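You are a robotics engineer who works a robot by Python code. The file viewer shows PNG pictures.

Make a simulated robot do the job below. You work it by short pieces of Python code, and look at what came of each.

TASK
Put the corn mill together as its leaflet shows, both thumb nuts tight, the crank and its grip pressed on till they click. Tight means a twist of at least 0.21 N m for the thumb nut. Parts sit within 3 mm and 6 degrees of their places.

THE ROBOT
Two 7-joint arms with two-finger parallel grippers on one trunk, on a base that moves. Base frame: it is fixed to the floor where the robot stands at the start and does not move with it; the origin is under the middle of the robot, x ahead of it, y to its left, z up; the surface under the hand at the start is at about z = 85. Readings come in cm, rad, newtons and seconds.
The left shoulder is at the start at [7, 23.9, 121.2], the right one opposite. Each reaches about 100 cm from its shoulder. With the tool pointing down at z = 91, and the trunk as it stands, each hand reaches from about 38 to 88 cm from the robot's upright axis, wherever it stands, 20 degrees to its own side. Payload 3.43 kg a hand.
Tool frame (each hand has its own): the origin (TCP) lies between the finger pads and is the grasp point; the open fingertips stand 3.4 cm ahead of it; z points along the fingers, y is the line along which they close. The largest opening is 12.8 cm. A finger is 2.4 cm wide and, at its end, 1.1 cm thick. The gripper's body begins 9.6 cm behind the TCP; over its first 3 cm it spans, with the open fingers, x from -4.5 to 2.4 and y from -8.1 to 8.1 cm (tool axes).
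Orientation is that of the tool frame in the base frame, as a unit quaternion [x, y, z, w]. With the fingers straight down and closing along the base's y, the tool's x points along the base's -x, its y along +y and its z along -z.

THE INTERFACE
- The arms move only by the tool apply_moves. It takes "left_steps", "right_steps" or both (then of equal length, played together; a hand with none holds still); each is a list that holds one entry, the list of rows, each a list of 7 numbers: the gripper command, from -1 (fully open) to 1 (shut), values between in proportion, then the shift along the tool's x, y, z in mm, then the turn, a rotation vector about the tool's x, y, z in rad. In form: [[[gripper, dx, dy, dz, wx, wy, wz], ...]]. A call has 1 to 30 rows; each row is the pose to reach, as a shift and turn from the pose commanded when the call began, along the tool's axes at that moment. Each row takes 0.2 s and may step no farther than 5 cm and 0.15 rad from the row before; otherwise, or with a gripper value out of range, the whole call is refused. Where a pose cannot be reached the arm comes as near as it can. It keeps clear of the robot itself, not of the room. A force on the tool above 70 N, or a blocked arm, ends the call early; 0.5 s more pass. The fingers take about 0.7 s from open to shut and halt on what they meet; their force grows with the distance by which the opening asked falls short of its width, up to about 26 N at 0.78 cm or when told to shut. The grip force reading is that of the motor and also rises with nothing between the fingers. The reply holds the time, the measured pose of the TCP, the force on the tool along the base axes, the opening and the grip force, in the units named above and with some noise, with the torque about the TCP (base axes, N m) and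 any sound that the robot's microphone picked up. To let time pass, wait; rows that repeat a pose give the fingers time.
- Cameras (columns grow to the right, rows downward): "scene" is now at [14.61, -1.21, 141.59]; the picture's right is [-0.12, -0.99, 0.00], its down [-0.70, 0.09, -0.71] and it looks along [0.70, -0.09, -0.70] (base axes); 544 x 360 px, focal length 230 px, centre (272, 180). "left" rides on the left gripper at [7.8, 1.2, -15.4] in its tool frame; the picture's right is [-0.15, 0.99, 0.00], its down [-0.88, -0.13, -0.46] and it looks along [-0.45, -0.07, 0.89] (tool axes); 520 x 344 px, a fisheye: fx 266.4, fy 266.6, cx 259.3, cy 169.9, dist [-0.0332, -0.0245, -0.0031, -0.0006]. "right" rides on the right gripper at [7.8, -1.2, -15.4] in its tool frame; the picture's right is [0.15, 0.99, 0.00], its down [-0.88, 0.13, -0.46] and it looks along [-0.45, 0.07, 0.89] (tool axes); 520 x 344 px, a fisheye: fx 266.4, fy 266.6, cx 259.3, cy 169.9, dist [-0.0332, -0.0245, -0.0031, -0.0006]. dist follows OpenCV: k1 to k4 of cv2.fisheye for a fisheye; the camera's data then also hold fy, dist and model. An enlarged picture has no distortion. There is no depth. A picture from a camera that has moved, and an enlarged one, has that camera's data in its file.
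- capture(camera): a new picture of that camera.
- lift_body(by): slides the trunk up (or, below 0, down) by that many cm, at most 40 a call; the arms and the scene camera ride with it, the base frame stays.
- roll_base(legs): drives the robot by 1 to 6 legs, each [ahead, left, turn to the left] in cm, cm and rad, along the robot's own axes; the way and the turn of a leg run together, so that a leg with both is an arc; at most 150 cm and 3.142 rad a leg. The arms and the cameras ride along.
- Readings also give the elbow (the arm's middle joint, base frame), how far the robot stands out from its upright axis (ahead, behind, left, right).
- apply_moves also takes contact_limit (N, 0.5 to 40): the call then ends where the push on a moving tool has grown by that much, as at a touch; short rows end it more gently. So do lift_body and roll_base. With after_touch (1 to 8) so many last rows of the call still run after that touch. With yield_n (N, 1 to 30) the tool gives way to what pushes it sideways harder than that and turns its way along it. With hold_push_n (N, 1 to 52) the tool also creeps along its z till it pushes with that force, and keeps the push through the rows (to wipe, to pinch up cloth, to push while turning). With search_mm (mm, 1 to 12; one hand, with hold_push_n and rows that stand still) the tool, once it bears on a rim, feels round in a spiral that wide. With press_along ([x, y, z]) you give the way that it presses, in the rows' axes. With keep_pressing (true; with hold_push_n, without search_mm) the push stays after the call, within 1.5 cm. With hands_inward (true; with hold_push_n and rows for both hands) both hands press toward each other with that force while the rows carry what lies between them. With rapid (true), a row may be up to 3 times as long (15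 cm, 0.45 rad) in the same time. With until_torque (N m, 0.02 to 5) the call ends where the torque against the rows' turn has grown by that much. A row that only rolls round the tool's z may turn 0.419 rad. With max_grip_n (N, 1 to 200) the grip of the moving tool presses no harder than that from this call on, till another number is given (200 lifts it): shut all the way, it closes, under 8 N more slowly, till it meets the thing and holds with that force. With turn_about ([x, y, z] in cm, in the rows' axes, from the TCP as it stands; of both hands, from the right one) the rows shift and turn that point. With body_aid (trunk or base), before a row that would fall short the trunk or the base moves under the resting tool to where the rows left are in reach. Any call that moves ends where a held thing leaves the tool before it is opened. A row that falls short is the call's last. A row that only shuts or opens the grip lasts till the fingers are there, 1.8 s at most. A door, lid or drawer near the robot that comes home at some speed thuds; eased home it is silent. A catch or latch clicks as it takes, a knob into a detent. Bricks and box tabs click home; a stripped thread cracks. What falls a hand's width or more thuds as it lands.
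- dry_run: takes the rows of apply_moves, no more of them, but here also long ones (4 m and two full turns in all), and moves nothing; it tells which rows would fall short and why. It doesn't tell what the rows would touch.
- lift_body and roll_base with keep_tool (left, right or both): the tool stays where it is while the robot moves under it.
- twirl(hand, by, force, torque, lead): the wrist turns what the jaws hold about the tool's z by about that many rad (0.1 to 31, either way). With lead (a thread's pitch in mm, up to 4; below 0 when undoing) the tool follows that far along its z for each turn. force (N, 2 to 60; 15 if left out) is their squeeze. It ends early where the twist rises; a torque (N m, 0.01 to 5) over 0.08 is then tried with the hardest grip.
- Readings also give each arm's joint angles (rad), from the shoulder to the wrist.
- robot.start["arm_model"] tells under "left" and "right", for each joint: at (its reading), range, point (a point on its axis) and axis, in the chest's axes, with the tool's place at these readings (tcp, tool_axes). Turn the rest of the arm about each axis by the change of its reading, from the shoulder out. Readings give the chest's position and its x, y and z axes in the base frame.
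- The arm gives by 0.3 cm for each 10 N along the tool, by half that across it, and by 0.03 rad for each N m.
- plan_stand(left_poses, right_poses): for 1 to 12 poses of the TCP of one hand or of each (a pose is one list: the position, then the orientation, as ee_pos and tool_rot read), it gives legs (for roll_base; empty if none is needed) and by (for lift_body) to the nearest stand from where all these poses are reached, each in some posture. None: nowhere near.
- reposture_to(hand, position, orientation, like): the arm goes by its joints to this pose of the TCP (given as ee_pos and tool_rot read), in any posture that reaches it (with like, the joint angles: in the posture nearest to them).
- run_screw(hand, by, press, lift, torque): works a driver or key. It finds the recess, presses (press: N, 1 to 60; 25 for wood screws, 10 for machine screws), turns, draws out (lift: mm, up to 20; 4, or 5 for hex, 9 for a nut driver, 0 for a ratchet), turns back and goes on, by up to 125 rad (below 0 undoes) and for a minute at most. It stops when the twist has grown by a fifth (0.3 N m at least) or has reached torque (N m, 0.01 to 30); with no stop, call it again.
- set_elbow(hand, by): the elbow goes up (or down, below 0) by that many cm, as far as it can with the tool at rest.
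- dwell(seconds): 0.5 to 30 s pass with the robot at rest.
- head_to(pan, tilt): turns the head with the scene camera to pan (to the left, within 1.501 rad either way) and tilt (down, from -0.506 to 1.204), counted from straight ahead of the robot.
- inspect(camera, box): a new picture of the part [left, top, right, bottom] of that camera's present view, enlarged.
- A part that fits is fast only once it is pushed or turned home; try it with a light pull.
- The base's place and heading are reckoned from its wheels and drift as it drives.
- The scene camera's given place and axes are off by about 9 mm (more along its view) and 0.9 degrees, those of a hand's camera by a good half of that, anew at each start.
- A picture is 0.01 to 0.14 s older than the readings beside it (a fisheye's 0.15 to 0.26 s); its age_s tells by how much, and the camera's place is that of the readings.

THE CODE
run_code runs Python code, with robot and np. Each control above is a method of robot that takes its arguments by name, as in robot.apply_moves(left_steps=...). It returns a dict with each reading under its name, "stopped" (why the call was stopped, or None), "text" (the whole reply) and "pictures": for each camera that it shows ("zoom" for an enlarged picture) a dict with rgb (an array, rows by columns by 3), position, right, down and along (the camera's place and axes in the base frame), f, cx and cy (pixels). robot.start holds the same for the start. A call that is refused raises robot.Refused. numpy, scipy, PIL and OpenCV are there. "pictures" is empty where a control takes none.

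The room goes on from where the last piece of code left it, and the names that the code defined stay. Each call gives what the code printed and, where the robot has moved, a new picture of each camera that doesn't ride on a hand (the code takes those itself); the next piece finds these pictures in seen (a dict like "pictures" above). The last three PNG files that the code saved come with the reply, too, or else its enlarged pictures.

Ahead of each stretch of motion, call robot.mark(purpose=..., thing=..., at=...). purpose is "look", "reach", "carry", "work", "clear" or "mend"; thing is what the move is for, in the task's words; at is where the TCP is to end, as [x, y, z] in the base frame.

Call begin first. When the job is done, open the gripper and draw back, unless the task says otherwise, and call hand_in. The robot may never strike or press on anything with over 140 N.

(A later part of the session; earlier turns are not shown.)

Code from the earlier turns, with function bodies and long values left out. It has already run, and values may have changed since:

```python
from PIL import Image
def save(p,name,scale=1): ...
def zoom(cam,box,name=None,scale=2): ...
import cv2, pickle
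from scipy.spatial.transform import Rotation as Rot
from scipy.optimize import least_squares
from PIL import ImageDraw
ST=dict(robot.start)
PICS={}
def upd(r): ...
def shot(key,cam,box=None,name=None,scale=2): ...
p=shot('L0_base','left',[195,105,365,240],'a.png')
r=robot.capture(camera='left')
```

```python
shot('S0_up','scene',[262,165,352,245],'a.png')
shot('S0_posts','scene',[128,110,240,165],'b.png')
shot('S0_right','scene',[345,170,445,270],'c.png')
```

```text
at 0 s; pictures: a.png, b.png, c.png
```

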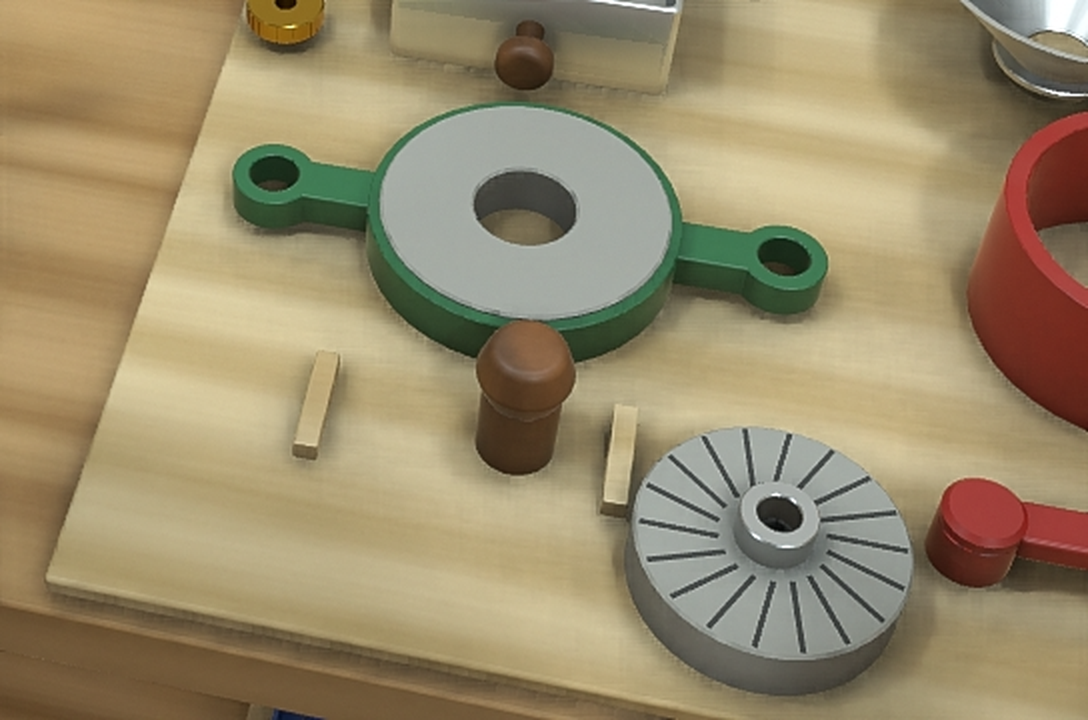

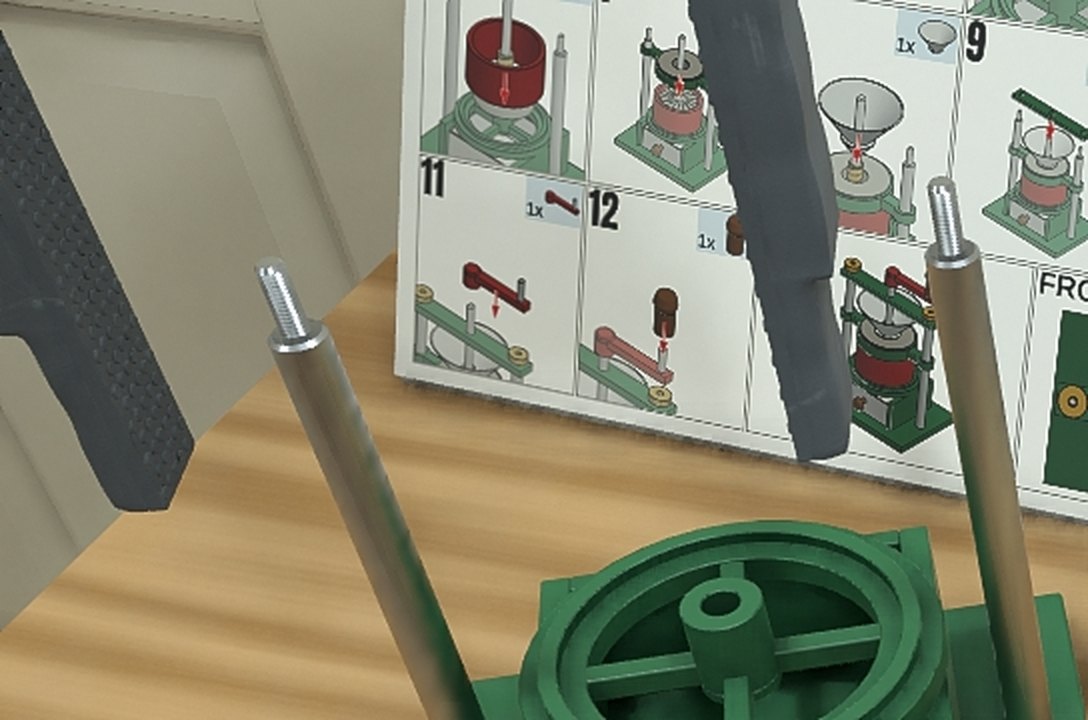

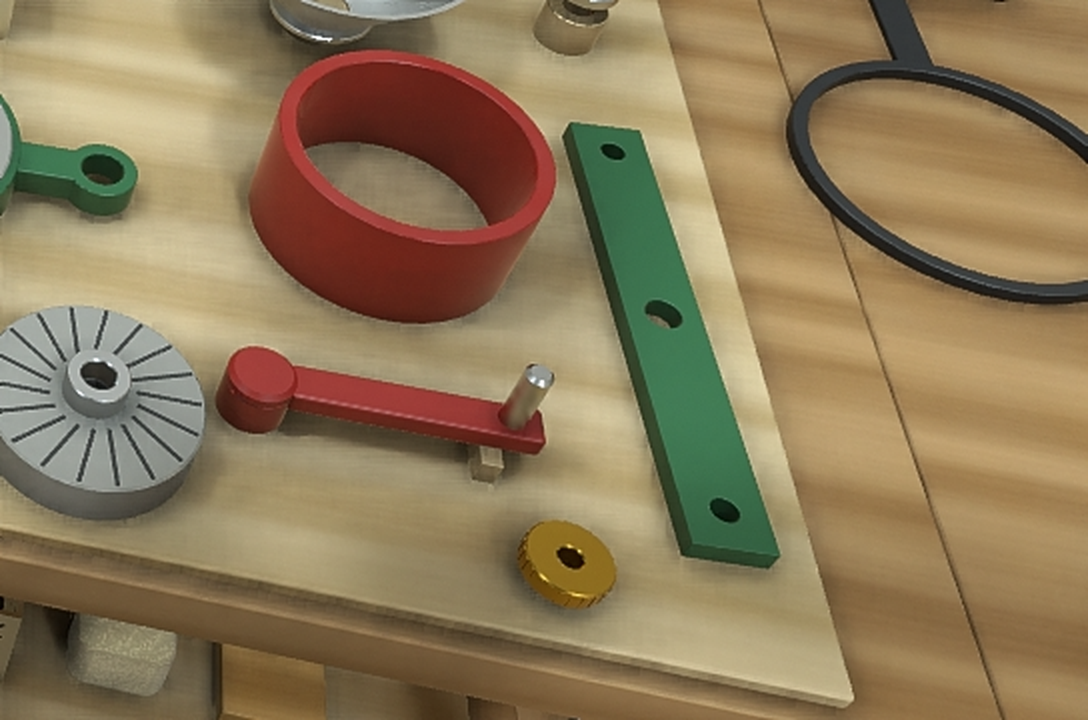

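```python
shot('R0_up','right',[200,130,330,265],'a.png')
shot('R0_bar','right',[100,30,240,180],'b.png')
shot('R0_base','right',[330,170,470,300],'c.png')
shot('R0_stone','right',[215,65,315,135]); shot('R0_crank','right',[150,30,250,110])
shot('S0_drawer','scene',[265,138,335,184]); shot('S0_hopper','scene',[345,135,425,190]); shot('S0_crank','scene',[310,200,410,260]);
```

```text
at 0 s; pictures: a.png, b.png, c.png
```

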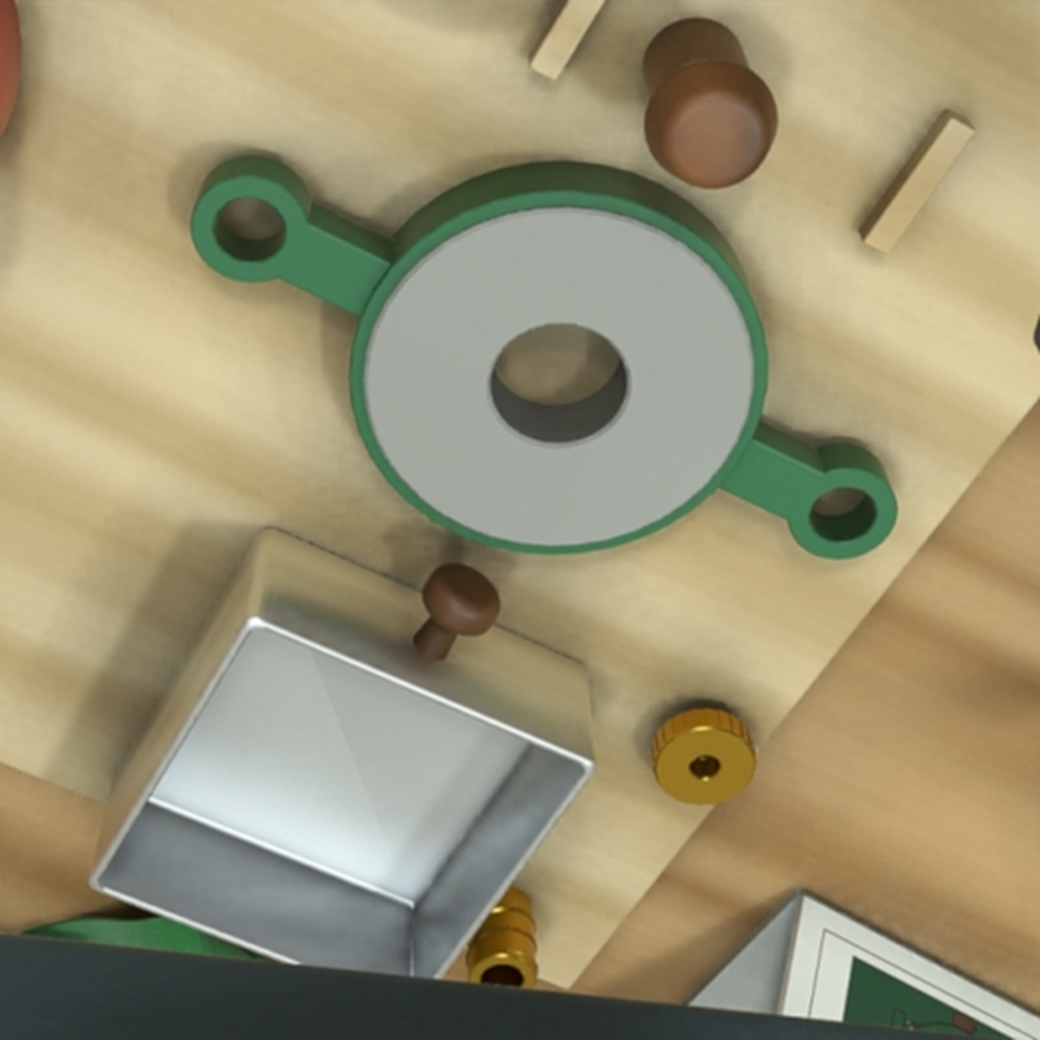

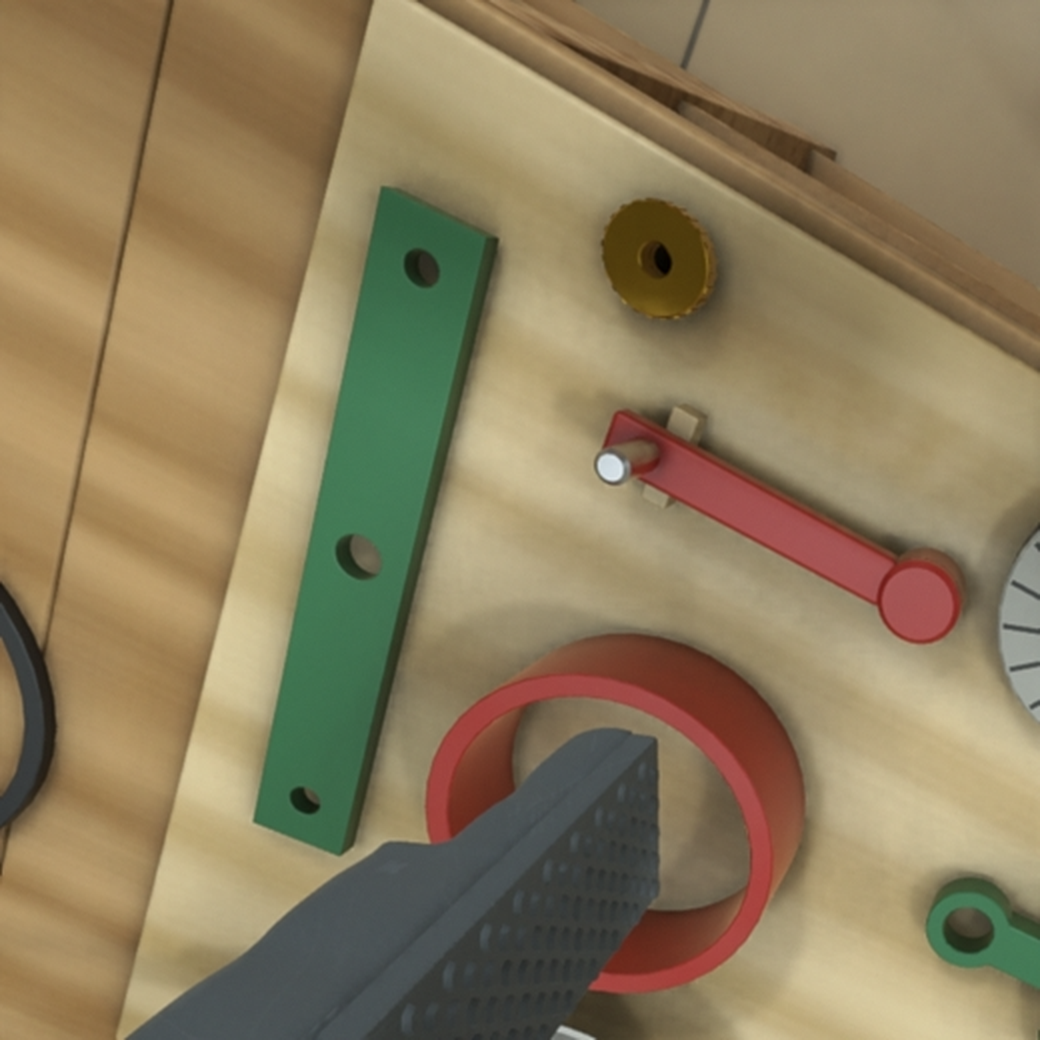

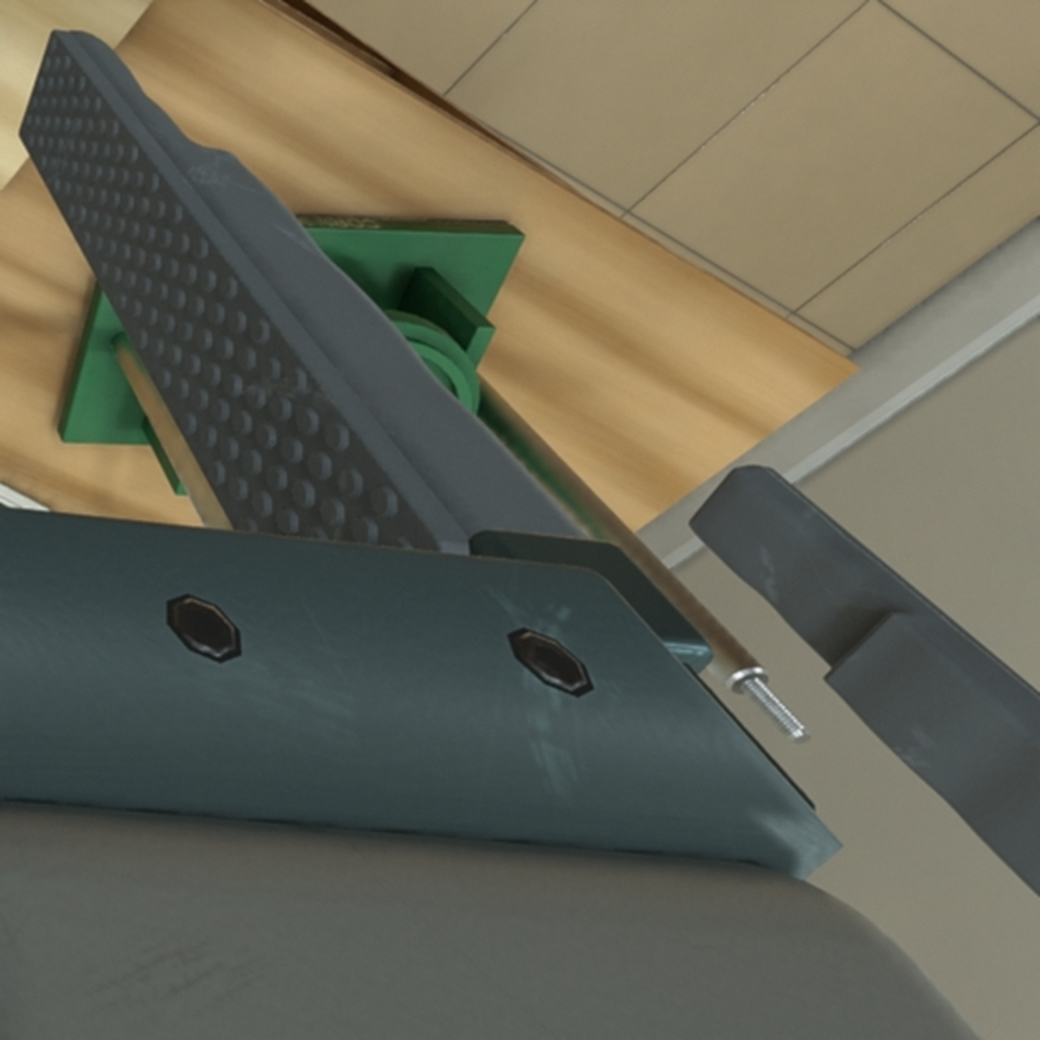

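```python
CAL={c:np.zeros(6) for c in('scene','left','right')}
VCOR={}   # per-view pose corrections (key prefix) -> 6 (shift in world, rot about camera/tcp)
def vid(p): return p['key'].split('_')[0]
def campose(p,cal=None,vcor=None):
    cal=CAL if cal is None else cal; vcor=VCOR if vcor is None else vcor
    if '_R' not in p:
        M=np.array([p['right'],p['down'],p['along']]).T
        U,_,Vt=np.linalg.svd(M); p['_R']=U@Vt
    M=p['_R']; c=cal[p['cam']]
    C=np.array(p['position'])+M@c[:3]; M2=M@Rot.from_rotvec(c[3:]).as_matrix()
    v=vcor.get(vid(p))
    if v is not None:
        C=C+v[:3]; M2=Rot.from_rotvec(v[3:]).as_matrix()@M2
    return C,M2
def proj(p,X,cal=None,vcor=None,pose=None):
    C,M=pose if pose is not None else campose(p,cal,vcor); q=(np.asarray(X,float)-C)@M
    if p.get('model')=='fisheye':
        r=np.hypot(q[...,0],q[...,1]); th=np.arctan2(r,q[...,2]); k=p['dist']
        td=th*(1+k[0]*th**2+k[1]*th**4+k[2]*th**6+k[3]*th**8)
        return 2*np.stack([p['f']*td*q[...,0]/r+p['cx'],p['fy']*td*q[...,1]/r+p['cy']],-1)
    return 2*np.stack([p['f']*q[...,0]/q[...,2]+p['cx'],p['f']*q[...,1]/q[...,2]+p['cy']],-1)
def ray(p,uv):
    if isinstance(p,str): p=PICS[p]
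    C,M=campose(p); d=np.array([(uv[0]/2-p['cx'])/p['f'],(uv[1]/2-p['cy'])/p['f'],1.]); d=M@d
    return C,d/np.linalg.norm(d)
def onz(p,uv,z):
    C,d=ray(p,uv); return C+d*(z-C[2])/d[2]
def tri(obs):
    A=np.zeros((3,3));b=np.zeros(3)
    for k,uv in obs:
        C,d=ray(k,uv); Q=np.eye(3)-np.outer(d,d); A+=Q;b+=Q@C
    return np.linalg.solve(A,b)
def toolpose(st,h): return np.array(st[h+'_ee_pos'],float),Rot.from_quat(st[h+'_tool_rot']).as_matrix()
OBS={
'plFL':[('L0_base',(767,205)),('S0_base',(118,661)),('R0_base',(523,236))],
'plFR':[('L0_base',(91,376)),('S0_base',(973,514))],
'plBR':[('L0_base',(237,761)),('S0_base',(901,139)),('R0_base',(64,441))],
'wLFi':[('L0_base',(635,375)),('S0_base',(275,426))],
'wLFo':[('L0_base',(665,369)),('S0_base',(242,431))],
'wRFo':[('L0_base',(224,474)),('S0_base',(772,345))],
'wRFi':[('L0_base',(253,468)),('S0_base',(737,350))],
'wRBo':[('L0_base',(334,793)),('S0_base',(735,56))],
'wLBo':[('L0_base',(731,710)),('S0_base',(259,123))],
'hub':[('L0_ring',(490,616)),('S0_base',(481,151))],
'wLFib':[('L0_base',(610,314)),('S0_base',(331,559))],
'wRFob':[('L0_base',(239,405)),('S0_base',(798,481))],
'postL':[('S0_posts',(268,265)),('R0_base',(800,736))],
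'shL':[('S0_posts',(299,333)),('L0_base',(939,838)),('R0_base',(748,681))],
'stone':[('L0_board',(255,347)),('S0_crank',(252,273)),('R0_stone',(464,606))],
'upC':[('L0_board',(602,724)),('S0_up',(525,206)),('R0_up',(559,384))],
'upR':[('L0_board',(355,677)),('S0_up',(784,257)),('R0_up',(250,228))],
'upL':[('S0_up',(274,173)),('R0_up',(843,513))],
'bdFL':[('L0_board',(990,310)),('S0_up',(48,578)),('R0_fing',(885,386))],
'crH':[('L0_board',(93,374)),('S0_crank',(498,270)),('R0_crank',(777,876))],
'crP':[('S0_crank',(919,273)),('R0_crank',(272,655))],
'nutR':[('S0_crank',(965,548)),('R0_crank',(346,313))],
'nutL':[('S0_drawer',(205,425)),('R0_up',(705,766))],
'barN':[('S0_right',(725,510)),('R0_bar',(422,267))],
'barC':[('S0_right',(664,314)),('R0_bar',(359,556))],
'barF':[('S0_right',(613,151)),('R0_bar',(305,800))],
'drFL':[('S0_drawer',(399,372)),('R0_up',(592,766))],
'drFR':[('S0_drawer',(884,442)),('R0_up',(254,621)),('L0_board',(477,939))],
'drBR':[('S0_drawer',(918,145)),('R0_up',(92,885))],
'worm':[('S0_drawer',(362,146)),('R0_up',(502,976))],
'st1':[('L0_board',(773,459)),('S0_up',(304,446)),('R0_up',(962,123))],
}
TOBS=[('R0_bar','right',(1,-1),(655,738)),('R0_bar','right',(-1,-1),(659,893)),('R0_base','right',(1,1),(53,31)),('R0_base','right',(-1,1),(20,133)),
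('L0_board','left',(1,-1),(994,675)),('L0_board','left',(-1,-1),(1035,798)),('L0_base','left',(1,1),(884,227)),('L0_base','left',(-1,1),(884,386)),
('S0_posts','left',(1,1),(166,510)),('S0_posts','left',(-1,1),(194,443)),('S0_hopper','right',(1,-1),(747,311)),('S0_hopper','right',(-1,-1),(666,214)),('S0_drawer','right',(1,1),(1062,416))]
PT={}
def bundle(verbose=True,extra=None):
    global CAL,VCOR
    names=list(OBS); cams=['scene','left','right']
    views=sorted({vid(PICS[k]) for n in names for k,_ in OBS[n]}|{vid(PICS[t[0]]) for t in TOBS})
    x0=np.concatenate([CAL[c] for c in cams]+[[1.0,6.4,3.4]]+[VCOR.get(v,np.zeros(6)) for v in views]+[PT[n] if n in PT else tri(OBS[n]) for n in names])
    nv=len(views)
    def unpack(x):
        cal={c:x[6*i:6*i+6] for i,c in enumerate(cams)}; fg=x[18:21]
        vc={v:x[21+6*i:27+6*i] for i,v in enumerate(views)}
        P=x[21+6*nv:].reshape(-1,3); return cal,fg,vc,dict(zip(names,P))
    def res(x,show=False):
        cal,fg,vc,P=unpack(x); out=[]; poses={}
        def ps(k):
            if k not in poses: poses[k]=campose(PICS[k],cal,vc)
            return poses[k]
        for n in names:
            for k,uv in OBS[n]:
                e=proj(PICS[k],P[n],pose=ps(k))-uv; out+=list(e/1.5)
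                if show and np.hypot(*e)>3: print('  res',n,k,e)
        for k,h,(sx,sy),uv in TOBS:
            t,Rm=toolpose(PICS[k]['st'],h); X=t+Rm@np.array([sx*fg[0],sy*fg[1],fg[2]])
            own=PICS[k]['cam']==h
            e=proj(PICS[k],X,cal,{} if own else vc)-uv; out+=list(e/(3 if own else 5))
            if show: print('  fing',k,sx,sy,e)
        for c in cams:
            s=(0.6,0.01) if c=='scene' else (0.33,0.0055)
            out+=list(cal[c][:3]/s[0])+list(cal[c][3:]/s[1])
        for v in views: out+=list(vc[v][:3]/0.03)+list(vc[v][3:]/0.0008)
        out+=[(fg[0]-1.0)/0.3,(fg[1]-6.4)/0.05,(fg[2]-3.4)/0.08]
        if extra: out+=list(extra(P))
        return np.array(out)
    s=least_squares(res,x0,loss='soft_l1',f_scale=2,x_scale='jac')
    cal,fg,vc,P=unpack(s.x); CAL.update(cal); VCOR.update(vc); PT.update(P)
    cov=np.linalg.pinv(s.jac.T@s.jac); sd=np.sqrt(np.diag(cov))
    if verbose:
        res(s.x,True); print('cost',s.cost,'fg',fg)
        for i,c in enumerate(cams): print(c,cal[c][:3],np.degrees(cal[c][3:]),'sd',sd[6*i:6*i+3],np.degrees(sd[6*i+3:6*i+6]))
        for i,n in enumerate(names): print(n,P[n],sd[21+6*nv+3*i:24+6*nv+3*i])
bundle()
```

```text
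fing R0_bar 1 -1 [1.529 0.997]
  fing R0_bar -1 -1 [-1.374 -1.801]
  fing R0_base 1 1 [-0.358 -0.514]
  fing R0_base -1 1 [-0.884  0.752]
  fing L0_board 1 -1 [ 1.397 -1.53 ]
  fing L0_board -1 -1 [-0.447  0.063]
  fing L0_base 1 1 [-0.559 -0.689]
  fing L0_base -1 1 [0.153 0.447]
  fing S0_posts 1 1 [ 0.678 -5.132]
  fing S0_posts -1 1 [ 0.68  -3.541]
  fing S0_hopper 1 -1 [-1.473  0.673]
  fing S0_hopper -1 -1 [-0.01  -0.309]
  fing S0_drawer 1 1 [ 0.347 -0.951]
cost 24.138814928637252 fg [1.147 6.495 3.4  ]
scene [ 0.637 -0.303  0.901] [-0.242 -0.114  0.008] sd [0.166 0.182 0.114] [0.217 0.163 0.095]
left [-0.172  0.373 -0.525] [ 0.04  -0.346  0.239] sd [0.066 0.089 0.118] [0.219 0.147 0.093]
right [ 0.146 -0.253  0.433] [-0.261  0.227  0.089] sd [0.068 0.085 0.116] [0.206 0.159 0.101]
plFL [63.164 22.994 86.01 ] [0.15  0.099 0.218]
plFR [65.461  1.188 86.037] [0.142 0.069 0.198]
plBR [81.111  2.851 86.128] [0.208 0.087 0.248]
wLFi [65.804 18.027 91.325] [0.145 0.081 0.205]
wLFo [65.797 18.869 91.247] [0.144 0.082 0.204]
wRFo [67.096  5.78  91.37 ] [0.134 0.062 0.186]
wRFi [67.033  6.666 91.364] [0.134 0.063 0.187]
wRBo [79.131  7.016 91.358] [0.213 0.077 0.243]
wLBo [77.772 20.118 91.379] [0.254 0.107 0.281]
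hub [72.181 12.908 94.354] [0.149 0.064 0.2  ]
wLFib [65.821 17.952 86.222] [0.158 0.087 0.223]
wRFob [67.08   5.792 86.244] [0.153 0.071 0.211]
postL [ 71.257  21.963 108.14 ] [0.175 0.107 0.175]
shL [ 71.166  21.894 105.973] [0.155 0.087 0.178]
stone [ 49.013 -22.718  89.138] [0.102 0.063 0.149]
upC [ 63.416 -18.347  87.899] [0.123 0.076 0.172]
upR [ 60.321 -26.814  87.495] [0.124 0.089 0.178]
upL [66.539 -9.884 87.462] [0.158 0.075 0.214]
bdFL [51.791 -0.653 85.559] [0.117 0.066 0.172]
crH [ 49.021 -29.411  88.013] [0.11  0.081 0.168]
crP [ 45.925 -37.942  90.821] [0.109 0.1   0.169]
nutR [ 40.629 -37.713  87.271] [0.119 0.099 0.169]
nutL [ 76.247 -11.676  87.   ] [0.189 0.084 0.231]
barN [ 41.876 -44.471  86.89 ] [0.132 0.145 0.218]
barC [ 50.446 -47.09   86.923] [0.152 0.182 0.262]
barF [ 59.046 -49.745  86.928] [0.206 0.231 0.321]
drFL [ 74.272 -15.646  89.861] [0.175 0.081 0.215]
drFR [ 70.556 -25.504  89.985] [0.14  0.096 0.189]
drBR [ 80.481 -29.154  90.144] [0.239 0.124 0.265]
worm [ 84.002 -16.611  88.629] [0.234 0.1   0.26 ]
st1 [55.299 -9.301 86.284] [0.113 0.062 0.159]
at 0 s; pictures: none, as the robot has not moved
```

```python
from scipy.ndimage import map_coordinates, gaussian_filter
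def lev(P):
    o=[]
    for grp in (['plFL','plFR','plBR'],['wLFi','wLFo','wRFo','wRFi','wRBo','wLBo'],['upR','upL'],['nutL','nutR'],['barN','barC','barF'],['drFL','drFR','drBR']):
        z=np.array([P[g][2] for g in grp]); o+=list((z-z.mean())/0.03)
    o+=list((P['postL'][:2]-P['shL'][:2])/0.02)
    return o
bundle(extra=lev)
def circ(c,a): return np.stack([c[0]+c[3]*np.cos(a),c[1]+c[3]*np.sin(a),np.full_like(a,c[2])],-1)
def edgepts(p,P2,N2,w):
    if '_f' not in p: p['_f']=[gaussian_filter(p['rgb'][...,i].astype(float),0.7) for i in range(3)]
    s=np.arange(-w,w+.01,0.5)
    Q=(P2[:,None,:]+s[None,:,None]*N2[:,None,:])/2-0.5
    prof=np.stack([map_coordinates(f,[Q[...,1],Q[...,0]],order=3,mode='nearest') for f in p['_f']],-1)
    g=np.linalg.norm(np.gradient(prof,axis=1),axis=-1)*np.exp(-0.5*(s/(w*1.2))**2)
    j=g.argmax(1); H,W=p['rgb'].shape[:2]
    ok=(j>0)&(j<len(s)-1)&(g.max(1)>0.8)&(P2[:,0]>w)&(P2[:,0]<2*W-w)&(P2[:,1]>w)&(P2[:,1]<2*H-w)
    return P2+s[j][:,None]*N2,ok
def fitcirc(c0,keys,fix=(),ws=(10,6,4),arcs=None,quiet=False):
    c=np.array(c0,float); free=[i for i in range(4) if i not in fix]
    for w in ws:
        data=[]
        for k in keys:
            p=PICS[k]; a=np.radians(np.linspace(*arcs[k],72)) if arcs and k in arcs else np.linspace(0,2*np.pi,72,endpoint=False)
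            P2=proj(p,circ(c,a)); T=proj(p,circ(c,a+1e-3))-P2; T/=np.linalg.norm(T,axis=1)[:,None]; N2=np.stack([T[:,1],-T[:,0]],-1)
            E,ok=edgepts(p,P2,N2,w); data.append((p,a[ok],E[ok],N2[ok]))
        def f(x):
            cc=c.copy(); cc[free]=x
            return np.concatenate([((proj(p,circ(cc,a))-E)*N2).sum(1) for p,a,E,N2 in data])
        s=least_squares(f,c[free],loss='cauchy',f_scale=1.0); c[free]=s.x
    if not quiet: print('circle',c,'med res %.2f'%np.median(abs(s.fun)),'inl',int((abs(s.fun)<1.5).sum()),'/',len(s.fun))
    return c
def circ_from(k,pts,z):
    P=np.array([onz(k,uv,z) for uv in pts])[:,:2]
    A=np.c_[2*P,np.ones(len(P))]; s=np.linalg.lstsq(A,(P**2).sum(1),rcond=None)[0]
    return np.array([s[0],s[1],z,np.sqrt(s[2]+s[0]**2+s[1]**2)])
def overlay(k,name,circles=(),pts=(),lines=()):
    p=PICS[k]; im=Image.fromarray(p['rgb']); im=im.resize((im.width*2,im.height*2),Image.LANCZOS); d=ImageDraw.Draw(im)
    for c in circles:
        for u,v in proj(p,circ(c,np.linspace(0,2*np.pi,48,endpoint=False))): d.ellipse([u-1.5,v-1.5,u+.5,v+.5],fill=(255,0,255))
    for X in pts:
        u,v=proj(p,X); d.line([u-6,v,u+6,v],fill=(0,255,255)); d.line([u,v-6,u,v+6],fill=(0,255,255))
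    for l in lines:
        d.line([tuple(proj(p,X)) for X in l],fill=(255,255,0))
    im.save(name)
for z in (90.5,91,91.5): print('casing',circ_from('S0_right',[(279,115),(380,50),(556,175),(450,243)],z),circ_from('R0_bar',[(426,800),(570,674),(773,860),(630,993)],z))
for z in (90.5,91,91.5,92): print('hopper',circ_from('S0_hopper',[(81,295),(260,186),(575,375),(380,496)],z),circ_from('R0_fing',[(130,540),(220,635),(125,714),(35,683)],z))
for z in (87.5,88,88.5): print('stone',circ_from('S0_crank',[(75,285),(215,169),(412,330),(270,449)],z),circ_from('R0_stone',[(218,578),(465,329),(710,578),(465,825)],z))
```

```text
fing R0_bar 1 -1 [1.568 0.756]
  fing R0_bar -1 -1 [-1.449 -1.852]
  fing R0_base 1 1 [-0.063 -0.419]
  fing R0_base -1 1 [-0.712  0.868]
  fing L0_board 1 -1 [ 1.777 -1.515]
  fing L0_board -1 -1 [-0.109  0.066]
  fing L0_base 1 1 [-0.729 -0.597]
  fing L0_base -1 1 [-0.096  0.415]
  fing S0_posts 1 1 [ 1.038 -3.492]
  fing S0_posts -1 1 [ 1.059 -1.954]
  fing S0_hopper 1 -1 [-0.727 -0.355]
  fing S0_hopper -1 -1 [ 0.602 -1.408]
  fing S0_drawer 1 1 [-0.098 -1.104]
cost 27.26786539233814 fg [1.148 6.497 3.4  ]
scene [ 0.684 -0.307  0.903] [-0.238 -0.172  0.057] sd [0.149 0.139 0.111] [0.158 0.147 0.086]
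left [-0.201  0.367 -0.548] [ 0.019 -0.278  0.251] sd [0.062 0.081 0.114] [0.191 0.137 0.091]
right [ 0.115 -0.262  0.434] [-0.284  0.303  0.079] sd [0.062 0.075 0.113] [0.169 0.141 0.092]
plFL [63.137 23.006 86.101] [0.128 0.091 0.165]
plFR [65.442  1.222 86.1  ] [0.13  0.064 0.164]
plBR [81.16   2.887 86.107] [0.191 0.083 0.166]
wLFi [65.791 18.044 91.386] [0.117 0.074 0.15 ]
wLFo [65.736 18.867 91.381] [0.117 0.075 0.15 ]
wRFo [67.105  5.804 91.388] [0.119 0.059 0.149]
wRFi [67.039  6.689 91.387] [0.118 0.06  0.149]
wRBo [79.137  7.041 91.386] [0.167 0.073 0.151]
wLBo [77.807 20.154 91.388] [0.164 0.088 0.152]
hub [72.17  12.928 94.402] [0.14  0.062 0.169]
wLFib [65.812 17.977 86.281] [0.15  0.082 0.197]
wRFob [67.079  5.822 86.28 ] [0.147 0.067 0.188]
postL [ 71.151  21.904 108.245] [0.135 0.081 0.137]
shL [ 71.149  21.902 106.028] [0.135 0.079 0.144]
stone [ 49.025 -22.695  89.122] [0.093 0.057 0.142]
upC [ 63.423 -18.314  87.903] [0.117 0.068 0.152]
upR [ 60.335 -26.783  87.484] [0.116 0.08  0.155]
upL [66.534 -9.85  87.484] [0.136 0.069 0.157]
bdFL [51.793 -0.623 85.582] [0.108 0.061 0.162]
crH [ 49.038 -29.389  87.986] [0.1   0.075 0.157]
crP [ 45.953 -37.937  90.76 ] [0.095 0.095 0.164]
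nutR [ 40.663 -37.731  87.142] [0.1   0.091 0.155]
nutL [ 76.139 -11.639  87.129] [0.176 0.076 0.156]
barN [ 41.905 -44.469  86.82 ] [0.111 0.129 0.19 ]
barC [ 50.494 -47.103  86.821] [0.125 0.146 0.191]
barF [ 59.11  -49.76   86.821] [0.151 0.166 0.192]
drFL [ 74.174 -15.605  89.975] [0.148 0.072 0.159]
drFR [ 70.563 -25.47   89.982] [0.133 0.086 0.157]
drBR [ 80.653 -29.167  89.99 ] [0.181 0.108 0.161]
worm [ 83.969 -16.57   88.67 ] [0.225 0.09  0.207]
st1 [55.304 -9.27  86.295] [0.105 0.055 0.147]
casing [ 57.69  -38.711  90.5     5.433] [ 57.537 -38.522  90.5     5.443]
casing [ 57.273 -38.349  91.      5.379] [ 57.311 -38.352  91.      5.377]
casing [ 56.855 -37.986  91.5     5.326] [ 57.084 -38.182  91.5     5.311]
hopper [ 70.884 -41.692  90.5     6.171] [ 70.569 -41.306  90.5     6.18 ]
hopper [ 70.337 -41.301  91.      6.11 ] [ 70.184 -41.102  91.      6.104]
hopper [ 69.789 -40.909  91.5     6.049] [ 69.799 -40.898  91.5     6.029]
hopper [ 69.241 -40.517  92.      5.988] [ 69.414 -40.694  92.      5.954]
stone [ 49.244 -22.81   87.5     4.195] [ 49.102 -22.67   87.5     4.205]
stone [ 48.929 -22.616  88.      4.156] [ 48.986 -22.691  88.      4.158]
stone [ 48.613 -22.422  88.5     4.117] [ 48.871 -22.713  88.5     4.11 ]
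at 0 s; pictures: none, as the robot has not moved
```

```python
C={}
def F(n,*a,**k): print(n,end=' '); C[n]=fitcirc(*a,**k); return C[n]
F('casO',[57.29,-38.35,91,5.38],['S0_right','R0_bar'])
F('casI',[57.29,-38.35,91,4.8],['S0_right','R0_bar'])
F('casB',[57.29,-38.35,85.6,5.38],['S0_right','R0_bar','L0_board'],arcs={'S0_right':(60,220),'R0_bar':(70,210),'L0_board':(20,170)})
F('hopO',[69.8,-40.9,91.5,6.04],['S0_hopper','R0_fing'],arcs={'R0_fing':(-30,110)},ws=(4,3))
F('hopB',[69.8,-40.9,86,2.4],['S0_hopper','L0_board'],arcs={'S0_hopper':(70,220),'L0_board':(40,200)},ws=(14,8,4))
F('stoO',[49.0,-22.69,87.9,4.16],['S0_crank','R0_stone','L0_board'])
F('stoH',[49.02,-22.69,89.12,1.15],['S0_crank','R0_stone','L0_board'],ws=(5,3))
F('stoI',[49.02,-22.69,89.12,0.66],['S0_crank','R0_stone','L0_board'],ws=(5,3))
F('upO',[63.42,-18.31,87.5,5.35],['S0_up','R0_up','L0_board'],ws=(6,4))
F('upS',[63.42,-18.31,87.9,4.95],['S0_up','R0_up','L0_board'],ws=(6,4))
F('upI',[63.42,-18.31,87.9,1.75],['S0_up','R0_up','L0_board'],ws=(6,4))
F('upR',[*PT['upR'],.87],['S0_up','R0_up','L0_board'],ws=(6,4))
F('upL',[*PT['upL'],.87],['S0_up','R0_up'],ws=(6,4))
F('hubO',[*PT['hub'],1.3],['S0_base','L0_ring'],ws=(6,4))
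F('hubI',[*PT['hub'],.63],['S0_base','L0_ring'],ws=(6,4))
for z in (92.2,92.4,92.6,92.8): print(z,circ_from('L0_ring',[(36,520),(490,135),(927,480),(480,903)],z),circ_from('L0_ring',[(82,540),(490,194),(888,520),(490,888)],z),circ_from('L0_ring',[(118,540),(490,231),(850,520),(490,857)],z))
F('nutR',[*PT['nutR'],1.6],['S0_crank','R0_crank'],ws=(6,4))
F('nutL',[*PT['nutL'],1.6],['S0_drawer','R0_up'],ws=(6,4))
F('nutRI',[*PT['nutR'],.45],['S0_crank','R0_crank'],ws=(4,3))
F('barC',[*PT['barC'],.7],['S0_right','R0_bar'],ws=(4,3))
F('barN',[*PT['barN'],.5],['S0_right','R0_bar'],ws=(4,3))
F('barF',[*PT['barF'],.5],['S0_right','R0_bar'],ws=(4,3))
F('wormO',[*PT['worm'],1.1],['S0_drawer'],fix=(2,),ws=(6,4))
F('wormI',[*PT['worm'],.67],['S0_drawer'],fix=(2,),ws=(6,4))
F('crH',[*PT['crH'],1.12],['S0_crank','R0_crank','L0_board'],ws=(6,4))
overlay('S0_hopper','a.png',[C['hopO'],C['hopB'],C['casO'],C['casI']])
overlay('L0_board','b.png',[C[k] for k in('hopO','hopB','casO','casB','stoO','stoH','stoI','upO','upS','upI','upR','crH')])
for z in (85.6,): print('holder',circ_from('S0_hopper',[(656,515),(680,548),(725,558),(762,540)],z))
shot('S0_above','scene',[225,125,268,158],'c.png');
```

```text
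casO circle [ 57.419 -38.462  90.797   5.402] med res 0.46 inl 121 / 133
casI circle [ 57.382 -38.446  90.83    4.723] med res 0.50 inl 118 / 130
casB circle [ 57.343 -38.411  85.783   5.396] med res 0.02 inl 211 / 213
hopO circle [ 69.648 -40.772  91.673   6.004] med res 0.26 inl 133 / 133
hopB circle [ 69.72  -40.697  86.64    2.277] med res 0.53 inl 101 / 142
stoO circle [ 49.006 -22.688  87.824   4.176] med res 0.59 inl 171 / 214
stoH circle [ 49.047 -22.699  89.107   1.156] med res 0.51 inl 174 / 209
stoI circle [ 49.035 -22.696  89.107   0.68 ] med res 0.58 inl 192 / 216
upO circle [ 63.472 -18.348  87.451   5.372] med res 0.82 inl 132 / 185
upS circle [ 63.454 -18.311  87.841   5.089] med res 0.30 inl 214 / 216
upI circle [ 63.462 -18.317  87.814   1.802] med res 0.39 inl 216 / 216
upR circle [ 60.349 -26.787  87.49    0.908] med res 0.42 inl 212 / 216
upL circle [66.571 -9.846 87.475  0.903] med res 0.44 inl 143 / 144
hubO circle [72.192 12.93  94.385  1.305] med res 0.46 inl 143 / 144
hubI circle [72.188 12.93  94.388  0.628] med res 0.48 inl 144 / 144
92.2 [72.282 12.907 92.2    6.829] [72.6   12.917 92.2    6.205] [72.579 12.907 92.2    5.619]
92.4 [72.161 12.91  92.4    6.794] [72.477 12.92  92.4    6.173] [72.457 12.91  92.4    5.59 ]
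92.6 [72.04  12.913 92.6    6.759] [72.355 12.923 92.6    6.142] [72.334 12.913 92.6    5.562]
92.8 [71.919 12.916 92.8    6.725] [72.233 12.926 92.8    6.11 ] [72.212 12.916 92.8    5.533]
nutR circle [ 40.685 -37.751  87.036   1.525] med res 0.65 inl 117 / 139
nutL circle [ 76.225 -11.644  87.006   1.531] med res 0.70 inl 95 / 132
nutRI circle [ 40.69  -37.733  87.066   0.433] med res 0.53 inl 134 / 144
barC circle [ 50.556 -47.172  86.714   0.698] med res 0.35 inl 137 / 143
barN circle [ 41.949 -44.528  86.706   0.498] med res 0.39 inl 144 / 144
barF circle [ 59.188 -49.84   86.685   0.488] med res 0.45 inl 144 / 144
wormO circle [ 83.963 -16.568  88.67    1.057] med res 0.40 inl 62 / 71
wormI circle [ 83.966 -16.565  88.67    0.646] med res 0.47 inl 72 / 72
crH circle [ 49.05  -29.412  88.161   1.104] med res 0.35 inl 193 / 211
holder [ 67.403 -52.331  85.6     1.315]
at 0 s; pictures: a.png, b.png, c.png
```

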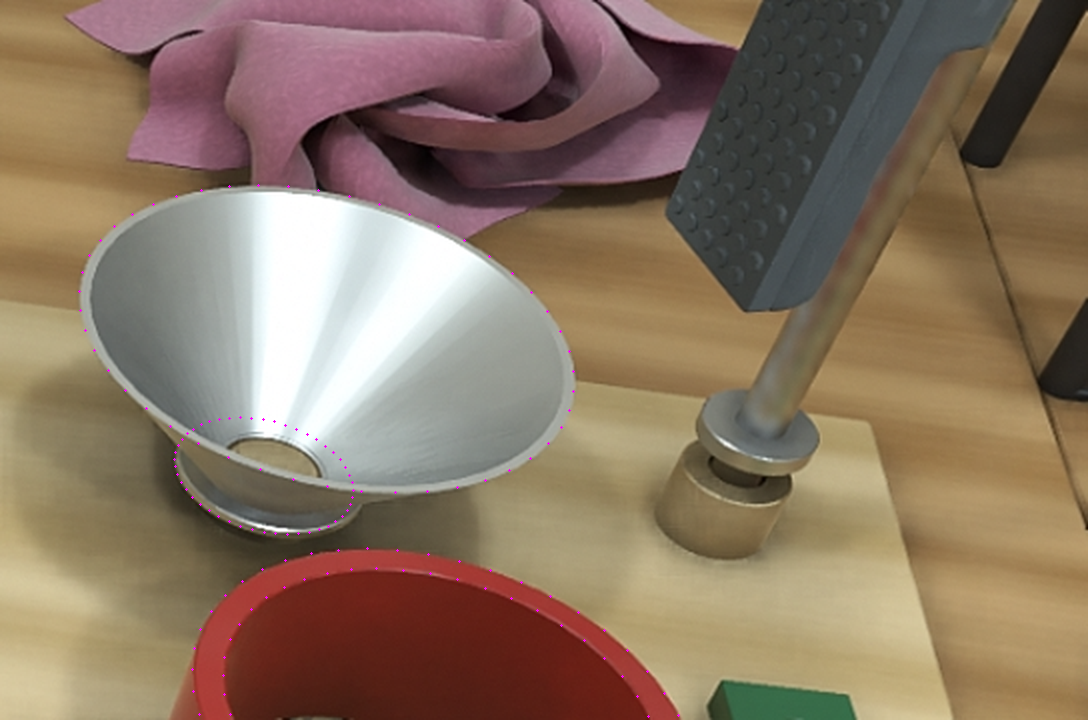

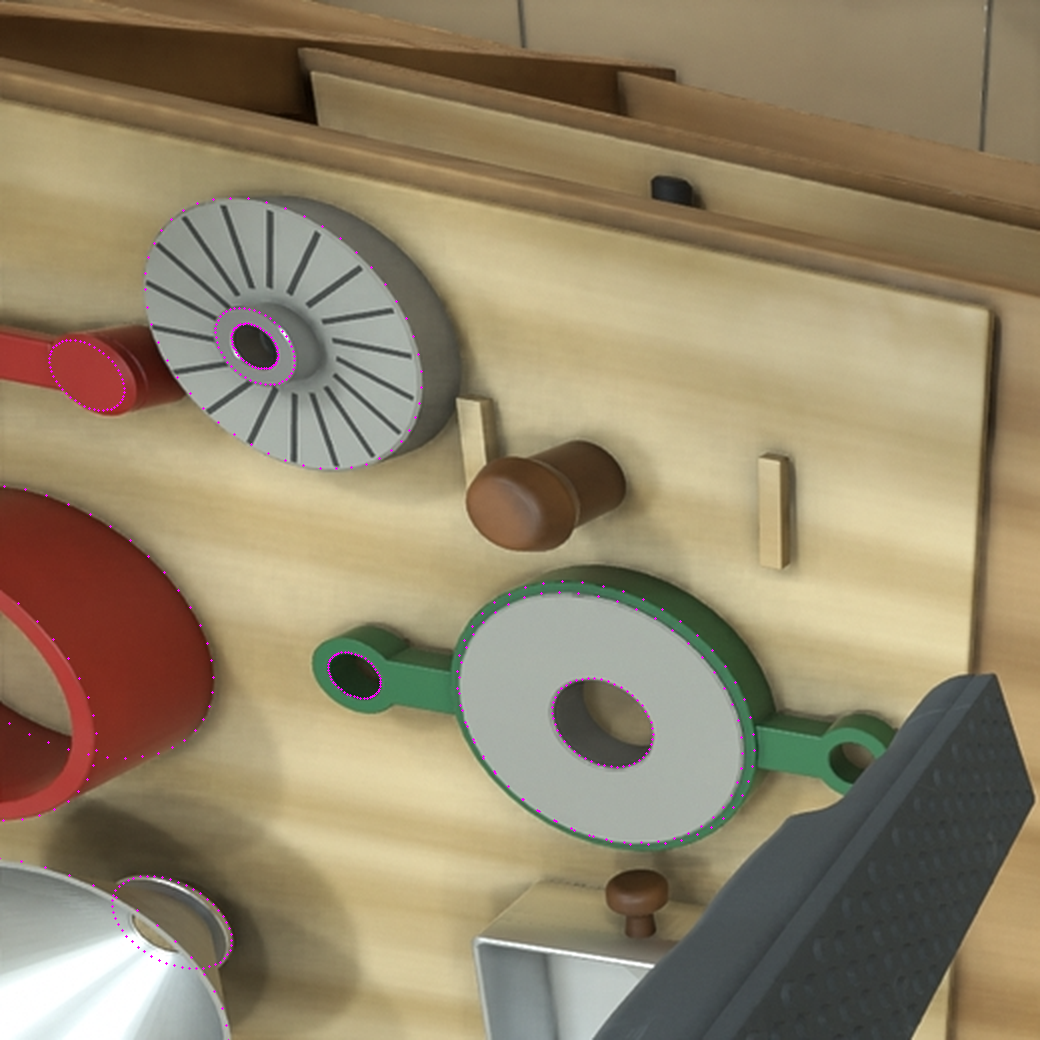

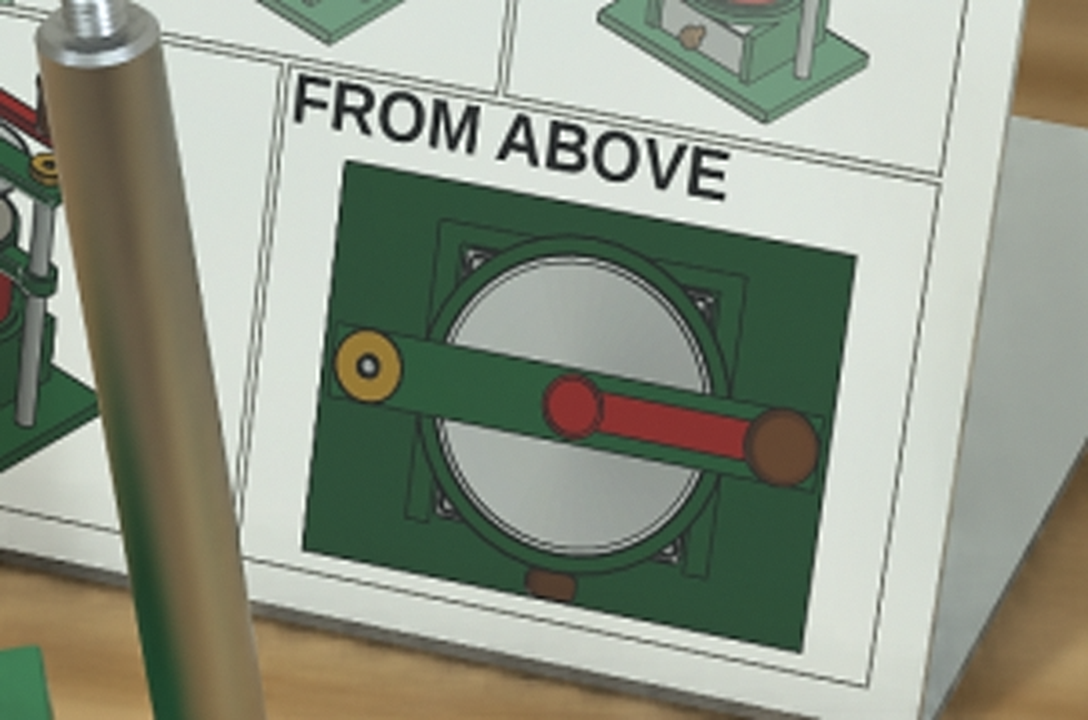

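```python
shot('L0_shaft','left',[0,170,70,240],'a.png')
shot('S0_shaft','scene',[385,75,465,185],'b.png')
shot('R0_full','right')
AM=robot.start['arm_model']
def fk(h,q,allpts=False):
    m=AM[h]; R_=np.eye(3); t=np.zeros(3); pts=[]; axs=[]
    for i in range(7):
        p=np.array(m['point'][i]); a=np.array(m['axis'][i]); a=a/np.linalg.norm(a)
        pts.append(R_@p+t); axs.append(R_@a)
        Ri=cv2.Rodrigues(a*(q[i]-m['at'][i]))[0]
        t=t+R_@(p-Ri@p); R_=R_@Ri
    P=R_@np.array(m['tcp'])+t; T=R_@np.array(m['tool_axes']).T
    return (P,T,np.array(pts),np.array(axs)) if allpts else (P,T)
R0=np.diag([-1.,1,-1])
def ori(yaw,tilt=0,roll=0):
    # yaw about z (deg); tilt: fingers lean forward (away from the camera side)
    return Rot.from_euler('z',yaw,degrees=True).as_matrix()@Rot.from_euler('y',-tilt,degrees=True).as_matrix()@R0@Rot.from_euler('z',roll,degrees=True).as_matrix()
def ik(h,P,T,chest,q0=None,wq=0.3):
    m=AM[h]; lo,hi=np.array(m['range']).T; mid=(lo+hi)/2; q0=np.clip(m['at'] if q0 is None else q0,lo+.01,hi-.01)
    def f(q):
        p,R_=fk(h,q); return np.r_[(p+chest-P)*5,Rot.from_matrix(R_@T.T).as_rotvec()*200,wq*((q-mid)/((hi-lo)/2))**3]
    s=least_squares(f,q0,bounds=(lo,hi)); q=s.x
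    return q,np.linalg.norm(s.fun[:3])/5,np.min(np.minimum(q-lo,hi-q))
print(ori(0,30))
poses={'drawer':([73.6,-21,90.5],-20,20),'drawer2':([63,12,91],6,20),'shaft':([67.4,-52.3,102],-20,0),'shaft2':([72.2,12.9,113],6,0),'stone':([48,-23.7,89.5],45,28),'stone2':([71,12.8,116],6,28),'stone3':([71,12.8,98],6,28),
'worm':([84,-16.6,90],0,0),'cas':([56,-38.4,91],0,28),'up':([63.5,-18.3,89.3],70,0),'up2':([72.2,12.9,116],96,0),'hop':([69.7,-40.8,93.5],0,0),'bar':([50.5,-47.2,89.3],-17,0),'nutR':([40.7,-37.7,89.5],-20,0),'nutL2':([71.2,21.9,112],30,0),'grip':([73.1,4,121],30,0)}
for chest in ([14.5,9,136],[14.5,9,141],[12.5,6,136]):
    print(chest)
    for n,(P,y,t) in poses.items():
        q,e,mg=ik('right',np.array(P),ori(y,t),np.array(chest)); print('  ',n,q.round(2),'err %.2f marg %.2f'%(e,mg),'elbow',(fk('right',q,True)[2][3]+chest).round(0))
```

```text
[[-0.866  0.     0.5  ]
 [ 0.     1.     0.   ]
 [-0.5    0.    -0.866]]
[14.5, 9, 136]
   drawer [ 1.16  0.86 -1.68  1.88 -2.33  1.25 -1.58] err 0.00 marg 0.53 elbow [ 49. -45. 124.]
   drawer2 [ 1.29  0.2  -1.94  1.96 -2.34  1.38 -1.29] err 0.00 marg 0.52 elbow [ 62. -20. 123.]
   shaft [ 1.27  1.32 -1.48  1.51 -1.63  1.37 -2.6 ] err 0.00 marg 0.41 elbow [ 34. -56. 132.]
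   shaft2 [ 1.73  0.18 -1.78  1.6  -1.42  1.39 -1.85] err 0.00 marg 0.58 elbow [ 63. -19. 142.]
   stone [ 0.31  1.41 -1.21  2.36 -2.63  0.67 -2.66] err 0.00 marg 0.15 elbow [ 25. -57. 127.]
   stone2 [ 1.82  0.21 -1.84  2.01 -1.93  1.34 -1.37] err 0.00 marg 0.50 elbow [ 62. -21. 146.]
   stone3 [ 1.44  0.2  -1.91  1.91 -2.32  1.35 -1.35] err 0.00 marg 0.54 elbow [ 63. -20. 130.]
   worm [ 1.29  0.55 -1.7   1.21 -1.71  1.23 -2.44] err 0.00 marg 0.56 elbow [ 58. -34. 125.]
   cas [-0.17  1.45 -0.55  2.2  -2.63  0.8  -2.05] err 0.00 marg 0.23 elbow [ 23. -57. 129.]
   up [ 1.68  0.68 -2.46  1.96 -1.86  0.78 -3.  ] err 0.00 marg 0.00 elbow [ 56. -40. 137.]
   up2 [ 1.7   0.19 -1.65  1.87 -1.57  1.49 -3.  ] err 6.54 marg 0.00 elbow [ 63. -20. 141.]
   hop [ 1.2   1.15 -1.58  1.6  -1.74  1.23 -2.66] err 0.00 marg 0.34 elbow [ 40. -53. 129.]
   bar [ 0.42  1.52 -1.07  1.93 -1.88  1.   -2.35] err 0.00 marg 0.58 elbow [ 25. -58. 132.]
   nutR [ 0.14  1.58 -1.    2.31 -2.23  0.97 -1.85] err 0.00 marg 0.21 elbow [ 23. -58. 134.]
   nutL2 [ 1.68 -0.02 -1.74  1.43 -1.43  1.41 -2.23] err 0.00 marg 0.38 elbow [ 64. -11. 140.]
   grip [ 1.85  0.37 -1.75  1.69 -1.31  1.47 -2.38] err 0.00 marg 0.54 elbow [ 61. -27. 147.]
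[14.5, 9, 141]
   drawer [ 1.07  0.82 -1.67  1.79 -2.4   1.18 -1.58] err 0.00 marg 0.46 elbow [ 49. -44. 126.]
   drawer2 [ 1.18  0.2  -1.94  1.87 -2.44  1.35 -1.34] err 0.00 marg 0.43 elbow [ 60. -20. 124.]
   shaft [ 1.16  1.28 -1.46  1.46 -1.66  1.28 -2.61] err 0.00 marg 0.40 elbow [ 35. -55. 135.]
   shaft2 [ 1.63  0.17 -1.78  1.6  -1.51  1.37 -1.84] err 0.00 marg 0.58 elbow [ 64. -19. 143.]
   stone [ 0.23  1.33 -1.19  2.25 -2.69  0.62 -2.67] err 0.00 marg 0.17 elbow [ 25. -56. 129.]
   stone2 [ 1.72  0.21 -1.86  2.   -2.04  1.35 -1.34] err 0.00 marg 0.51 elbow [ 63. -21. 147.]
   stone3 [ 1.33  0.19 -1.92  1.84 -2.42  1.33 -1.37] err 0.00 marg 0.45 elbow [ 62. -20. 130.]
   worm [ 1.21  0.5  -1.69  1.1  -1.73  1.18 -2.49] err 0.00 marg 0.51 elbow [ 57. -33. 127.]
   cas [-0.25  1.3  -0.47  2.1  -2.66  0.8  -2.18] err 0.00 marg 0.20 elbow [ 21. -56. 128.]
   up [ 1.54  0.67 -2.41  1.87 -1.93  0.77 -3.  ] err 0.00 marg 0.00 elbow [ 56. -40. 138.]
   up2 [ 1.8   0.16 -1.92  1.87 -1.57  1.21 -3.  ] err 5.81 marg 0.00 elbow [ 63. -19. 150.]
   hop [ 1.12  1.1  -1.59  1.53 -1.76  1.15 -2.68] err 0.00 marg 0.33 elbow [ 41. -52. 131.]
   bar [ 0.5   1.44 -1.24  1.84 -1.93  0.92 -2.35] err 0.00 marg 0.65 elbow [ 26. -57. 134.]
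   nutR [ 0.12  1.48 -1.05  2.21 -2.31  0.94 -1.85] err 0.00 marg 0.31 elbow [ 23. -57. 135.]
   nutL2 [ 1.59 -0.03 -1.76  1.42 -1.52  1.39 -2.22] err 0.00 marg 0.38 elbow [ 64. -11. 141.]
   grip [ 1.77  0.37 -1.76  1.71 -1.4   1.43 -2.36] err 0.00 marg 0.58 elbow [ 61. -27. 149.]
[12.5, 6, 136]
   drawer [ 1.21  0.77 -1.72  1.82 -2.3   1.25 -1.55] err 0.00 marg 0.56 elbow [ 50. -46. 124.]
   drawer2 [ 1.3   0.13 -1.92  1.86 -2.3   1.36 -1.34] err 0.00 marg 0.54 elbow [ 60. -21. 124.]
   shaft [ 1.32  1.26 -1.53  1.52 -1.64  1.38 -2.53] err 0.00 marg 0.47 elbow [ 35. -58. 132.]
   shaft2 [ 1.71  0.1  -1.77  1.47 -1.41  1.41 -1.9 ] err 0.00 marg 0.50 elbow [ 62. -19. 142.]
   stone [ 0.46  1.33 -1.31  2.37 -2.62  0.77 -2.63] err 0.00 marg 0.15 elbow [ 26. -59. 124.]
   stone2 [ 1.81  0.15 -1.82  1.89 -1.91  1.33 -1.42] err 0.00 marg 0.55 elbow [ 61. -21. 146.]
   stone3 [ 1.44  0.13 -1.9   1.79 -2.28  1.32 -1.39] err 0.00 marg 0.53 elbow [ 61. -20. 130.]
   worm [ 1.29  0.46 -1.69  1.1  -1.69  1.24 -2.46] err 0.00 marg 0.54 elbow [ 57. -34. 125.]
   cas [ 0.02  1.35 -0.66  2.21 -2.6   0.93 -2.1 ] err 0.00 marg 0.26 elbow [ 22. -59. 125.]
   up [ 1.66  0.6  -2.43  1.91 -1.8   0.79 -3.  ] err 0.00 marg 0.00 elbow [ 56. -40. 137.]
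   up2 [ 1.72  0.13 -1.68  1.8  -1.57  1.45 -3.  ] err 7.25 marg 0.00 elbow [ 61. -20. 142.]
   hop [ 1.24  1.08 -1.61  1.58 -1.74  1.24 -2.61] err 0.00 marg 0.39 elbow [ 41. -54. 128.]
   bar [ 0.6   1.46 -1.21  1.95 -1.92  1.06 -2.28] err 0.00 marg 0.56 elbow [ 24. -60. 130.]
   nutR [ 0.25  1.48 -1.04  2.33 -2.23  1.1  -1.82] err 0.00 marg 0.19 elbow [ 22. -60. 130.]
   nutL2 [ 1.66 -0.11 -1.73  1.27 -1.43  1.44 -2.3 ] err 0.00 marg 0.30 elbow [ 61. -10. 140.]
   grip [ 1.84  0.29 -1.74  1.57 -1.31  1.48 -2.41] err 0.00 marg 0.53 elbow [ 60. -27. 147.]
at 0 s; pictures: a.png, b.png
```

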